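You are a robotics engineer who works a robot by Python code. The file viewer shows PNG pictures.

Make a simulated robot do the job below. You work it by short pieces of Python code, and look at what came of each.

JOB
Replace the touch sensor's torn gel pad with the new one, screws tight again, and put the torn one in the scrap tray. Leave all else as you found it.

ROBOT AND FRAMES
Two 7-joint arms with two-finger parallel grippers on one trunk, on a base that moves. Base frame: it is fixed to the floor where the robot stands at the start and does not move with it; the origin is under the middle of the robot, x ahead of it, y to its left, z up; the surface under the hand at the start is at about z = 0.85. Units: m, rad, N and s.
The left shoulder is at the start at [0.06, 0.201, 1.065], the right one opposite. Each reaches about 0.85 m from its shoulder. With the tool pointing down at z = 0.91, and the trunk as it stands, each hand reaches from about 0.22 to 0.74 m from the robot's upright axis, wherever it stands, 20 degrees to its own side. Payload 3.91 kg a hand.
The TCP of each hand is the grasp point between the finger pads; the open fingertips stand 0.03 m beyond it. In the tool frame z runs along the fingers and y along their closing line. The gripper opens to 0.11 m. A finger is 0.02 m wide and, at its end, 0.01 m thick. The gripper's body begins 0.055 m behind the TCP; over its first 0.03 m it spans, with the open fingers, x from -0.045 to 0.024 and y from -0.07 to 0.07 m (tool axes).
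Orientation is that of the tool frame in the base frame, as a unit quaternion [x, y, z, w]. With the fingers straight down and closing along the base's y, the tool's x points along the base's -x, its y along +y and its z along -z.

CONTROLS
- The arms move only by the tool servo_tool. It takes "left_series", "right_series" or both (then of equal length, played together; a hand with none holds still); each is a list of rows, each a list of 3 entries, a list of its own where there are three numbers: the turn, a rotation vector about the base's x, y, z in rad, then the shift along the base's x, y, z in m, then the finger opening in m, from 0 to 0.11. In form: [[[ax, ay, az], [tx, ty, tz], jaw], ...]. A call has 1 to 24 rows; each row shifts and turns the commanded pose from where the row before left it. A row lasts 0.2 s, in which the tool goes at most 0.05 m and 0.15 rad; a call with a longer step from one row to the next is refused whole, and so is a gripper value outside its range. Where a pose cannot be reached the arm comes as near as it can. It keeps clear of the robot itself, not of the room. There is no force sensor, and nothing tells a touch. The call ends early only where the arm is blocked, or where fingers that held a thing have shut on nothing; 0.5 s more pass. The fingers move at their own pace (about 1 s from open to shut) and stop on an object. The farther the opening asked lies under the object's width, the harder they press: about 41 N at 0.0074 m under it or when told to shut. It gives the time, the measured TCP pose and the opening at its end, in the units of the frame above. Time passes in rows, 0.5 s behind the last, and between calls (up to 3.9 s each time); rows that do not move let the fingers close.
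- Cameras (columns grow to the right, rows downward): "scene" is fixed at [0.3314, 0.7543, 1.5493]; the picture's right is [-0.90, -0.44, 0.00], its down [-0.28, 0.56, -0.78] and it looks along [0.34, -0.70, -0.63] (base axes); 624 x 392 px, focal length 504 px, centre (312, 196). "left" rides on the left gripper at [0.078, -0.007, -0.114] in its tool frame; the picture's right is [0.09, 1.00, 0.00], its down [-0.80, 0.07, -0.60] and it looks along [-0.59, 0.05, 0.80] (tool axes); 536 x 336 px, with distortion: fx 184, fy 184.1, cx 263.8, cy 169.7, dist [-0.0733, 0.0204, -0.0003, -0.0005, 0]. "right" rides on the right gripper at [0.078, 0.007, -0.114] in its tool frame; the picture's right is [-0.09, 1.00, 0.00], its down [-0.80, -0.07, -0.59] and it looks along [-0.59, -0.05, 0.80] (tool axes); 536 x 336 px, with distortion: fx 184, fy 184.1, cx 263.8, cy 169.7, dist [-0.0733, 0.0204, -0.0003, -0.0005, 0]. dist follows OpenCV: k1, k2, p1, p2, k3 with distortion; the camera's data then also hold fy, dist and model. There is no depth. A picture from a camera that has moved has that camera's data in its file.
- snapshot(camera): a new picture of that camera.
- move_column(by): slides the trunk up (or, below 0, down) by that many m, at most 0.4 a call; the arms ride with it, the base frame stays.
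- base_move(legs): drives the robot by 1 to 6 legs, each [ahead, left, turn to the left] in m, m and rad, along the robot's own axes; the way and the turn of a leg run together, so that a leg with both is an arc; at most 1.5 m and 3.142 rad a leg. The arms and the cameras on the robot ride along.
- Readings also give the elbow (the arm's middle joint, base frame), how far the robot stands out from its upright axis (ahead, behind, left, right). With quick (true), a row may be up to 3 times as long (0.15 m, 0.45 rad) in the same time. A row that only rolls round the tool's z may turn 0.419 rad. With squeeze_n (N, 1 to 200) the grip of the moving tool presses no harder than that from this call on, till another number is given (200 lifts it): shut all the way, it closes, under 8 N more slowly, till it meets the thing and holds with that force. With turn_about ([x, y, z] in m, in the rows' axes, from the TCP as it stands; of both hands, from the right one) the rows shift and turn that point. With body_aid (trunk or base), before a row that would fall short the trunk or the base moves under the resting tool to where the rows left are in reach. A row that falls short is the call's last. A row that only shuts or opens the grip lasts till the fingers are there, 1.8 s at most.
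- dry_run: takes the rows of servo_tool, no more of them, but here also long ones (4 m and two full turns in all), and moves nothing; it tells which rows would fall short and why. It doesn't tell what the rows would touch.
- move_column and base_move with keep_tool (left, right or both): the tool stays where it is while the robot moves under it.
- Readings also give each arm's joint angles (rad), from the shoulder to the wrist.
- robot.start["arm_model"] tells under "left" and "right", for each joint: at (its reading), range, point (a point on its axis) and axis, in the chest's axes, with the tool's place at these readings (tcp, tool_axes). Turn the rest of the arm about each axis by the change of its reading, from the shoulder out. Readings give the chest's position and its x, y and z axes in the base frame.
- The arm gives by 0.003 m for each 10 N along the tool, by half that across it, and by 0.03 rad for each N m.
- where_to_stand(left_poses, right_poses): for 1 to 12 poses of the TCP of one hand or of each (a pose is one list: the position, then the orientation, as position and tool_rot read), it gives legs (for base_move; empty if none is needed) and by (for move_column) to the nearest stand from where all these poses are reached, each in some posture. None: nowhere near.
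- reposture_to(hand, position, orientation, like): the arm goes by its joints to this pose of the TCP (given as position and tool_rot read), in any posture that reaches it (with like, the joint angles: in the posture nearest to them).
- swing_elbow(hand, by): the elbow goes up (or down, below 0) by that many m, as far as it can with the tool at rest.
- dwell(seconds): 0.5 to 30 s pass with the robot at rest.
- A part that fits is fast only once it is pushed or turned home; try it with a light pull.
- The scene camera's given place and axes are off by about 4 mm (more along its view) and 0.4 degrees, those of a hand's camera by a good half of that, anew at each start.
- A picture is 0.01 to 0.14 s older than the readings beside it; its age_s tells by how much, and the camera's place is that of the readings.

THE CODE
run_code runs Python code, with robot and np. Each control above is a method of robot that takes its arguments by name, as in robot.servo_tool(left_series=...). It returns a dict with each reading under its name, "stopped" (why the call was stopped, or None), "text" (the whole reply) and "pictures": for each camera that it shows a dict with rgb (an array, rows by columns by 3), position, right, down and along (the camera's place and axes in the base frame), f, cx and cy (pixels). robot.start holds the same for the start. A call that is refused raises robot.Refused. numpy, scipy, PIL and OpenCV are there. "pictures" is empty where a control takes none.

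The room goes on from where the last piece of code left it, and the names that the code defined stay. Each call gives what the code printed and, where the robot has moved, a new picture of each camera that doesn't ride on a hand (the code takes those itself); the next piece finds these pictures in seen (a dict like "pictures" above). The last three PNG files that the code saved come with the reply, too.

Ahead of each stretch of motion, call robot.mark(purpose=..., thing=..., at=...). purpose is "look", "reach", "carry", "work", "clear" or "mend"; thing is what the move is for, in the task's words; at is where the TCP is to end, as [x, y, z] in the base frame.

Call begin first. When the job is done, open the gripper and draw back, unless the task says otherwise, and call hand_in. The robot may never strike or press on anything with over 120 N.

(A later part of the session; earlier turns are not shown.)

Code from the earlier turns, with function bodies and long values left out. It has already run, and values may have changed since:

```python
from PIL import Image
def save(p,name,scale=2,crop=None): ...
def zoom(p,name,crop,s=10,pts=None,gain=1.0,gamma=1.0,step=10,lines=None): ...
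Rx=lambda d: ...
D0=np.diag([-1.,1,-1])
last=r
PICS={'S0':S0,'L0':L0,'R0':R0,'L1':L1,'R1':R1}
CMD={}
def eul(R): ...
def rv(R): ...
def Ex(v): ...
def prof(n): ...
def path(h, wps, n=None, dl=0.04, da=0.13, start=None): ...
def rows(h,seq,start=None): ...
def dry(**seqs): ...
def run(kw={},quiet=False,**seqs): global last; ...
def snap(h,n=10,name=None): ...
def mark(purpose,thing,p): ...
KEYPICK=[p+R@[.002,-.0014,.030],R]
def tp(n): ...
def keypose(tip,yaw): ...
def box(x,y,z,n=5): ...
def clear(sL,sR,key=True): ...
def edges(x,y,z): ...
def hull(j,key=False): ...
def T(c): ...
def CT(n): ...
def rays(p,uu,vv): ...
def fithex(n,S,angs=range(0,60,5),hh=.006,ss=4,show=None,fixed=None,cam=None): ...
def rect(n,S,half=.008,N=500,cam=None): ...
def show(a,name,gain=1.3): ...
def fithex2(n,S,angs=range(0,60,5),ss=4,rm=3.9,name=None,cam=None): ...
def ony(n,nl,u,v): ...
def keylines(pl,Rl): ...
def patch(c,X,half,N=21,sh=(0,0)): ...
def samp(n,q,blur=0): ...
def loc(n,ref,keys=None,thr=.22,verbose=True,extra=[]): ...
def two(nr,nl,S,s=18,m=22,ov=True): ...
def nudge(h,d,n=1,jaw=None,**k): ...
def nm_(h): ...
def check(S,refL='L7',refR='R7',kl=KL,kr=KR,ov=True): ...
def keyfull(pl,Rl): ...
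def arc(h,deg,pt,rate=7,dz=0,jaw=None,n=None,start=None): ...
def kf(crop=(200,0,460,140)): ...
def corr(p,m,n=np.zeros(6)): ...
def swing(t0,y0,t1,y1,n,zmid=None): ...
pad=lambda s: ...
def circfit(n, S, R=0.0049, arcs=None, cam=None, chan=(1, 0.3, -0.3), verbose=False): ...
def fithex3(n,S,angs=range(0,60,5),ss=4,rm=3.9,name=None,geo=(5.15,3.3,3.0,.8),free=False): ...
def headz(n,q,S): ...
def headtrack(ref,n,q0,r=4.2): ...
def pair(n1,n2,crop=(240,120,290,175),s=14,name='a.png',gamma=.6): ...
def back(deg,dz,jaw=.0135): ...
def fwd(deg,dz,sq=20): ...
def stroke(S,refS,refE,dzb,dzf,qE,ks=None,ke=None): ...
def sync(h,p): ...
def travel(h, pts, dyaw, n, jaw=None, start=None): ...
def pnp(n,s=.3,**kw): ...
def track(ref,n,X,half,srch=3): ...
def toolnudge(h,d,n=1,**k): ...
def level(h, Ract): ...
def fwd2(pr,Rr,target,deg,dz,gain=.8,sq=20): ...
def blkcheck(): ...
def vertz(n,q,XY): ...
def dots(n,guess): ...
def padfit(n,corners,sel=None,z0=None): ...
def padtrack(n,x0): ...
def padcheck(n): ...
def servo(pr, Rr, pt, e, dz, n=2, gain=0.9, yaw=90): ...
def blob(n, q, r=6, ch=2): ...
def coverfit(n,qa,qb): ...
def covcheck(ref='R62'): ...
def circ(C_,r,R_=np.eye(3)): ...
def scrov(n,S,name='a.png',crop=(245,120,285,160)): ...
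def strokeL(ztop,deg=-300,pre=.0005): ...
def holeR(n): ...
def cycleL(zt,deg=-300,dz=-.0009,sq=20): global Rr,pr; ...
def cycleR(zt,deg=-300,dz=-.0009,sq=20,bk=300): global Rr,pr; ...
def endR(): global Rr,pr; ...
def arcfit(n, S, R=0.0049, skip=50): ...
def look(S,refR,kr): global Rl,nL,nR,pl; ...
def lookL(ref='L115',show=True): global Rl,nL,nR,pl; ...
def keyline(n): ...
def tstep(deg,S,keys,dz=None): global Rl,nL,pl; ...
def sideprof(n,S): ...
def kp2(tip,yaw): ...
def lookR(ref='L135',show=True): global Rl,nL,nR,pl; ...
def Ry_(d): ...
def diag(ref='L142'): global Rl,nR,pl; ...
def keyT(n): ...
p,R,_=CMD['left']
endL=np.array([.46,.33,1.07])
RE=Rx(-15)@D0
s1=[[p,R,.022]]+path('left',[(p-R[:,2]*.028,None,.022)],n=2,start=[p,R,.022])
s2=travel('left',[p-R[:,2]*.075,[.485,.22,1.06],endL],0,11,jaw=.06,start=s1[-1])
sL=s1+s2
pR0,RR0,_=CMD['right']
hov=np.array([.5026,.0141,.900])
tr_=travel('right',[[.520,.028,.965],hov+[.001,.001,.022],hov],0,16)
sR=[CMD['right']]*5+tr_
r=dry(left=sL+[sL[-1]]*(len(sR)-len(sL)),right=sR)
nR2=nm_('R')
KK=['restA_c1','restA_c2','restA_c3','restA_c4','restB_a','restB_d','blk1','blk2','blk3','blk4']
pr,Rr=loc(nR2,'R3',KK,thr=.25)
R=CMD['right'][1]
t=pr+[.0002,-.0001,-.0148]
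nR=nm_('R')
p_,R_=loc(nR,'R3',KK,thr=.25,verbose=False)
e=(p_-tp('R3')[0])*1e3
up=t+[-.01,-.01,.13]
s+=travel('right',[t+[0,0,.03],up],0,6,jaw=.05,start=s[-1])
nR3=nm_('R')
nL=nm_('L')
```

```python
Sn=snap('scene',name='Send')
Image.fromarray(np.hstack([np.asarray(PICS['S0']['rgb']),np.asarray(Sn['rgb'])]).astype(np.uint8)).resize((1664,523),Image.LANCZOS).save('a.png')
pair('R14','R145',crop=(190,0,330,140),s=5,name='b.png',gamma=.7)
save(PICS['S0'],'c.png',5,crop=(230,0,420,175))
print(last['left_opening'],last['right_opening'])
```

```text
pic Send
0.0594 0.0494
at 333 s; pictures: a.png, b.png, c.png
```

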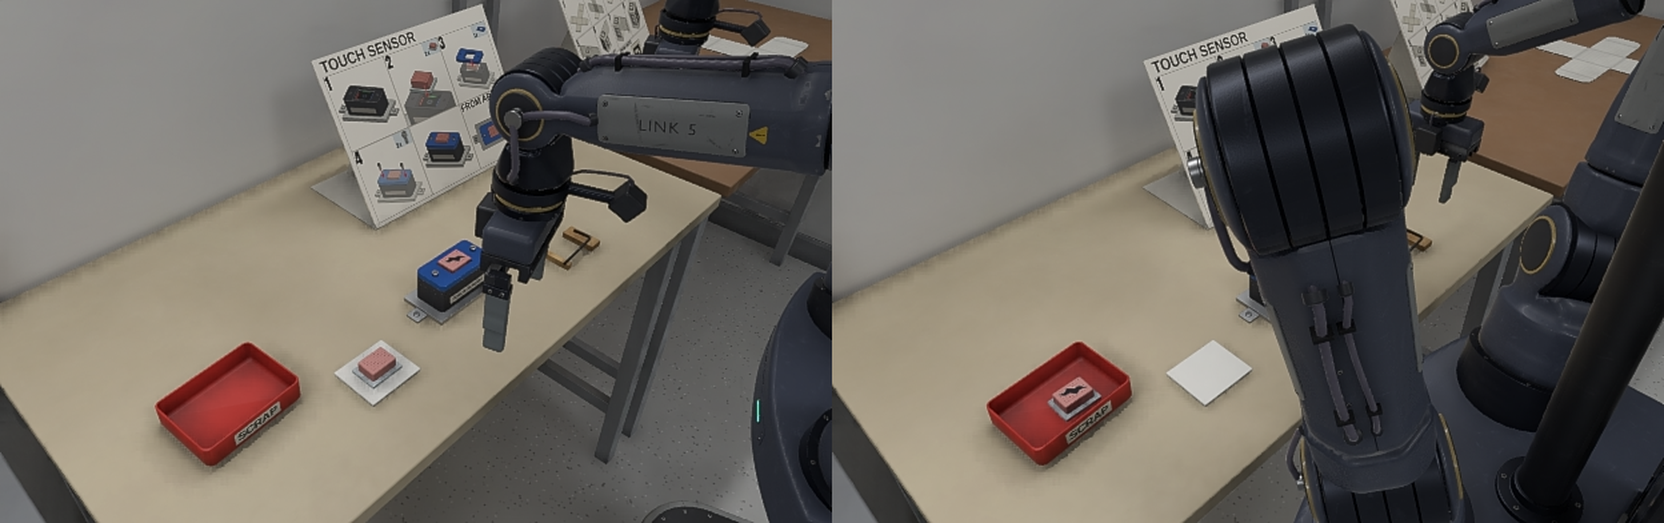

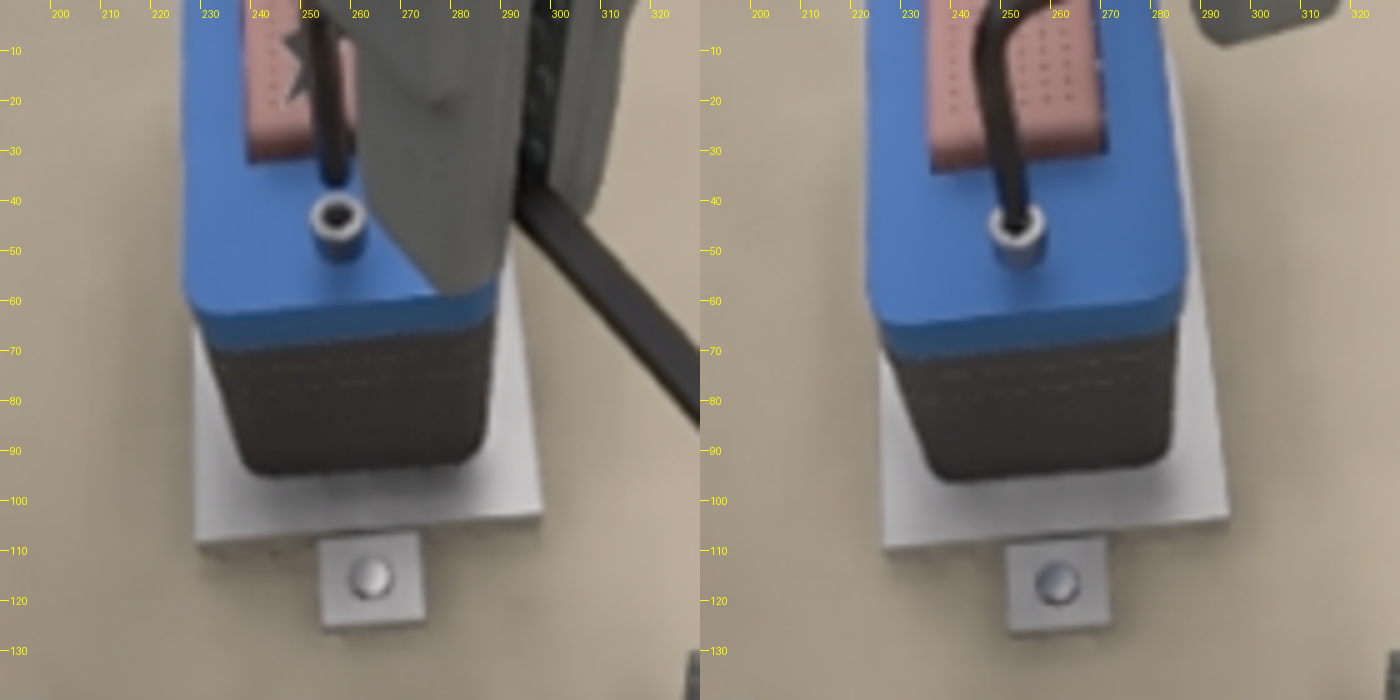

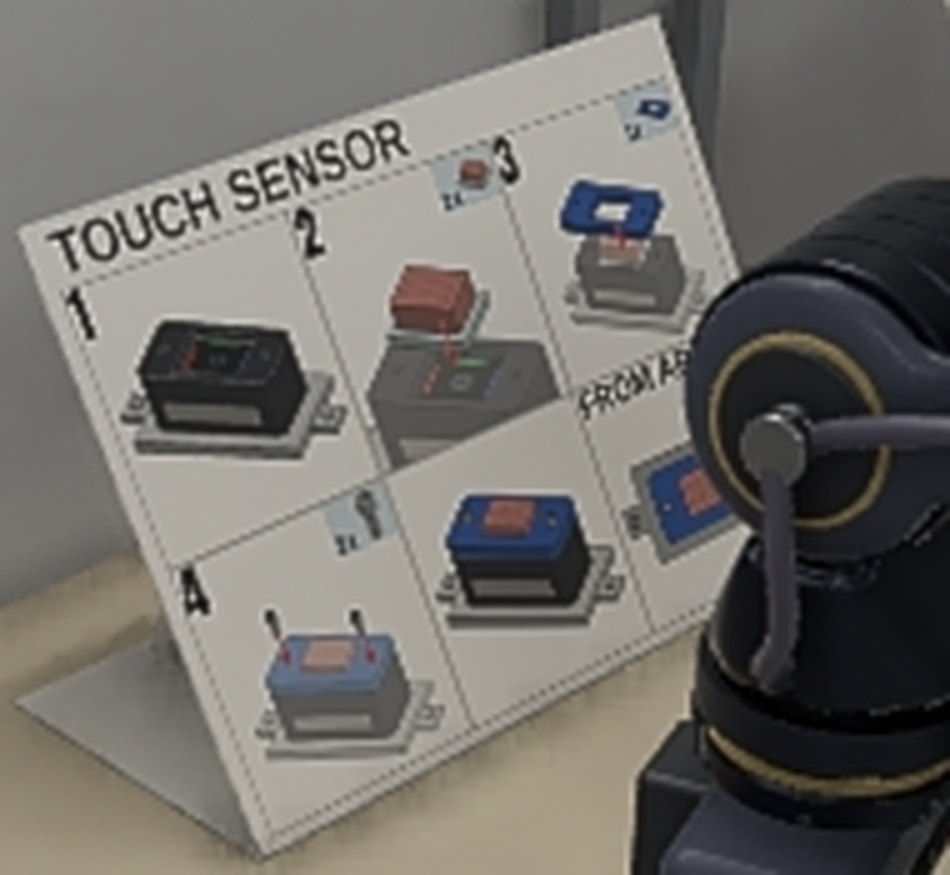

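Request:
hand_in()

```text
Handed in.
```

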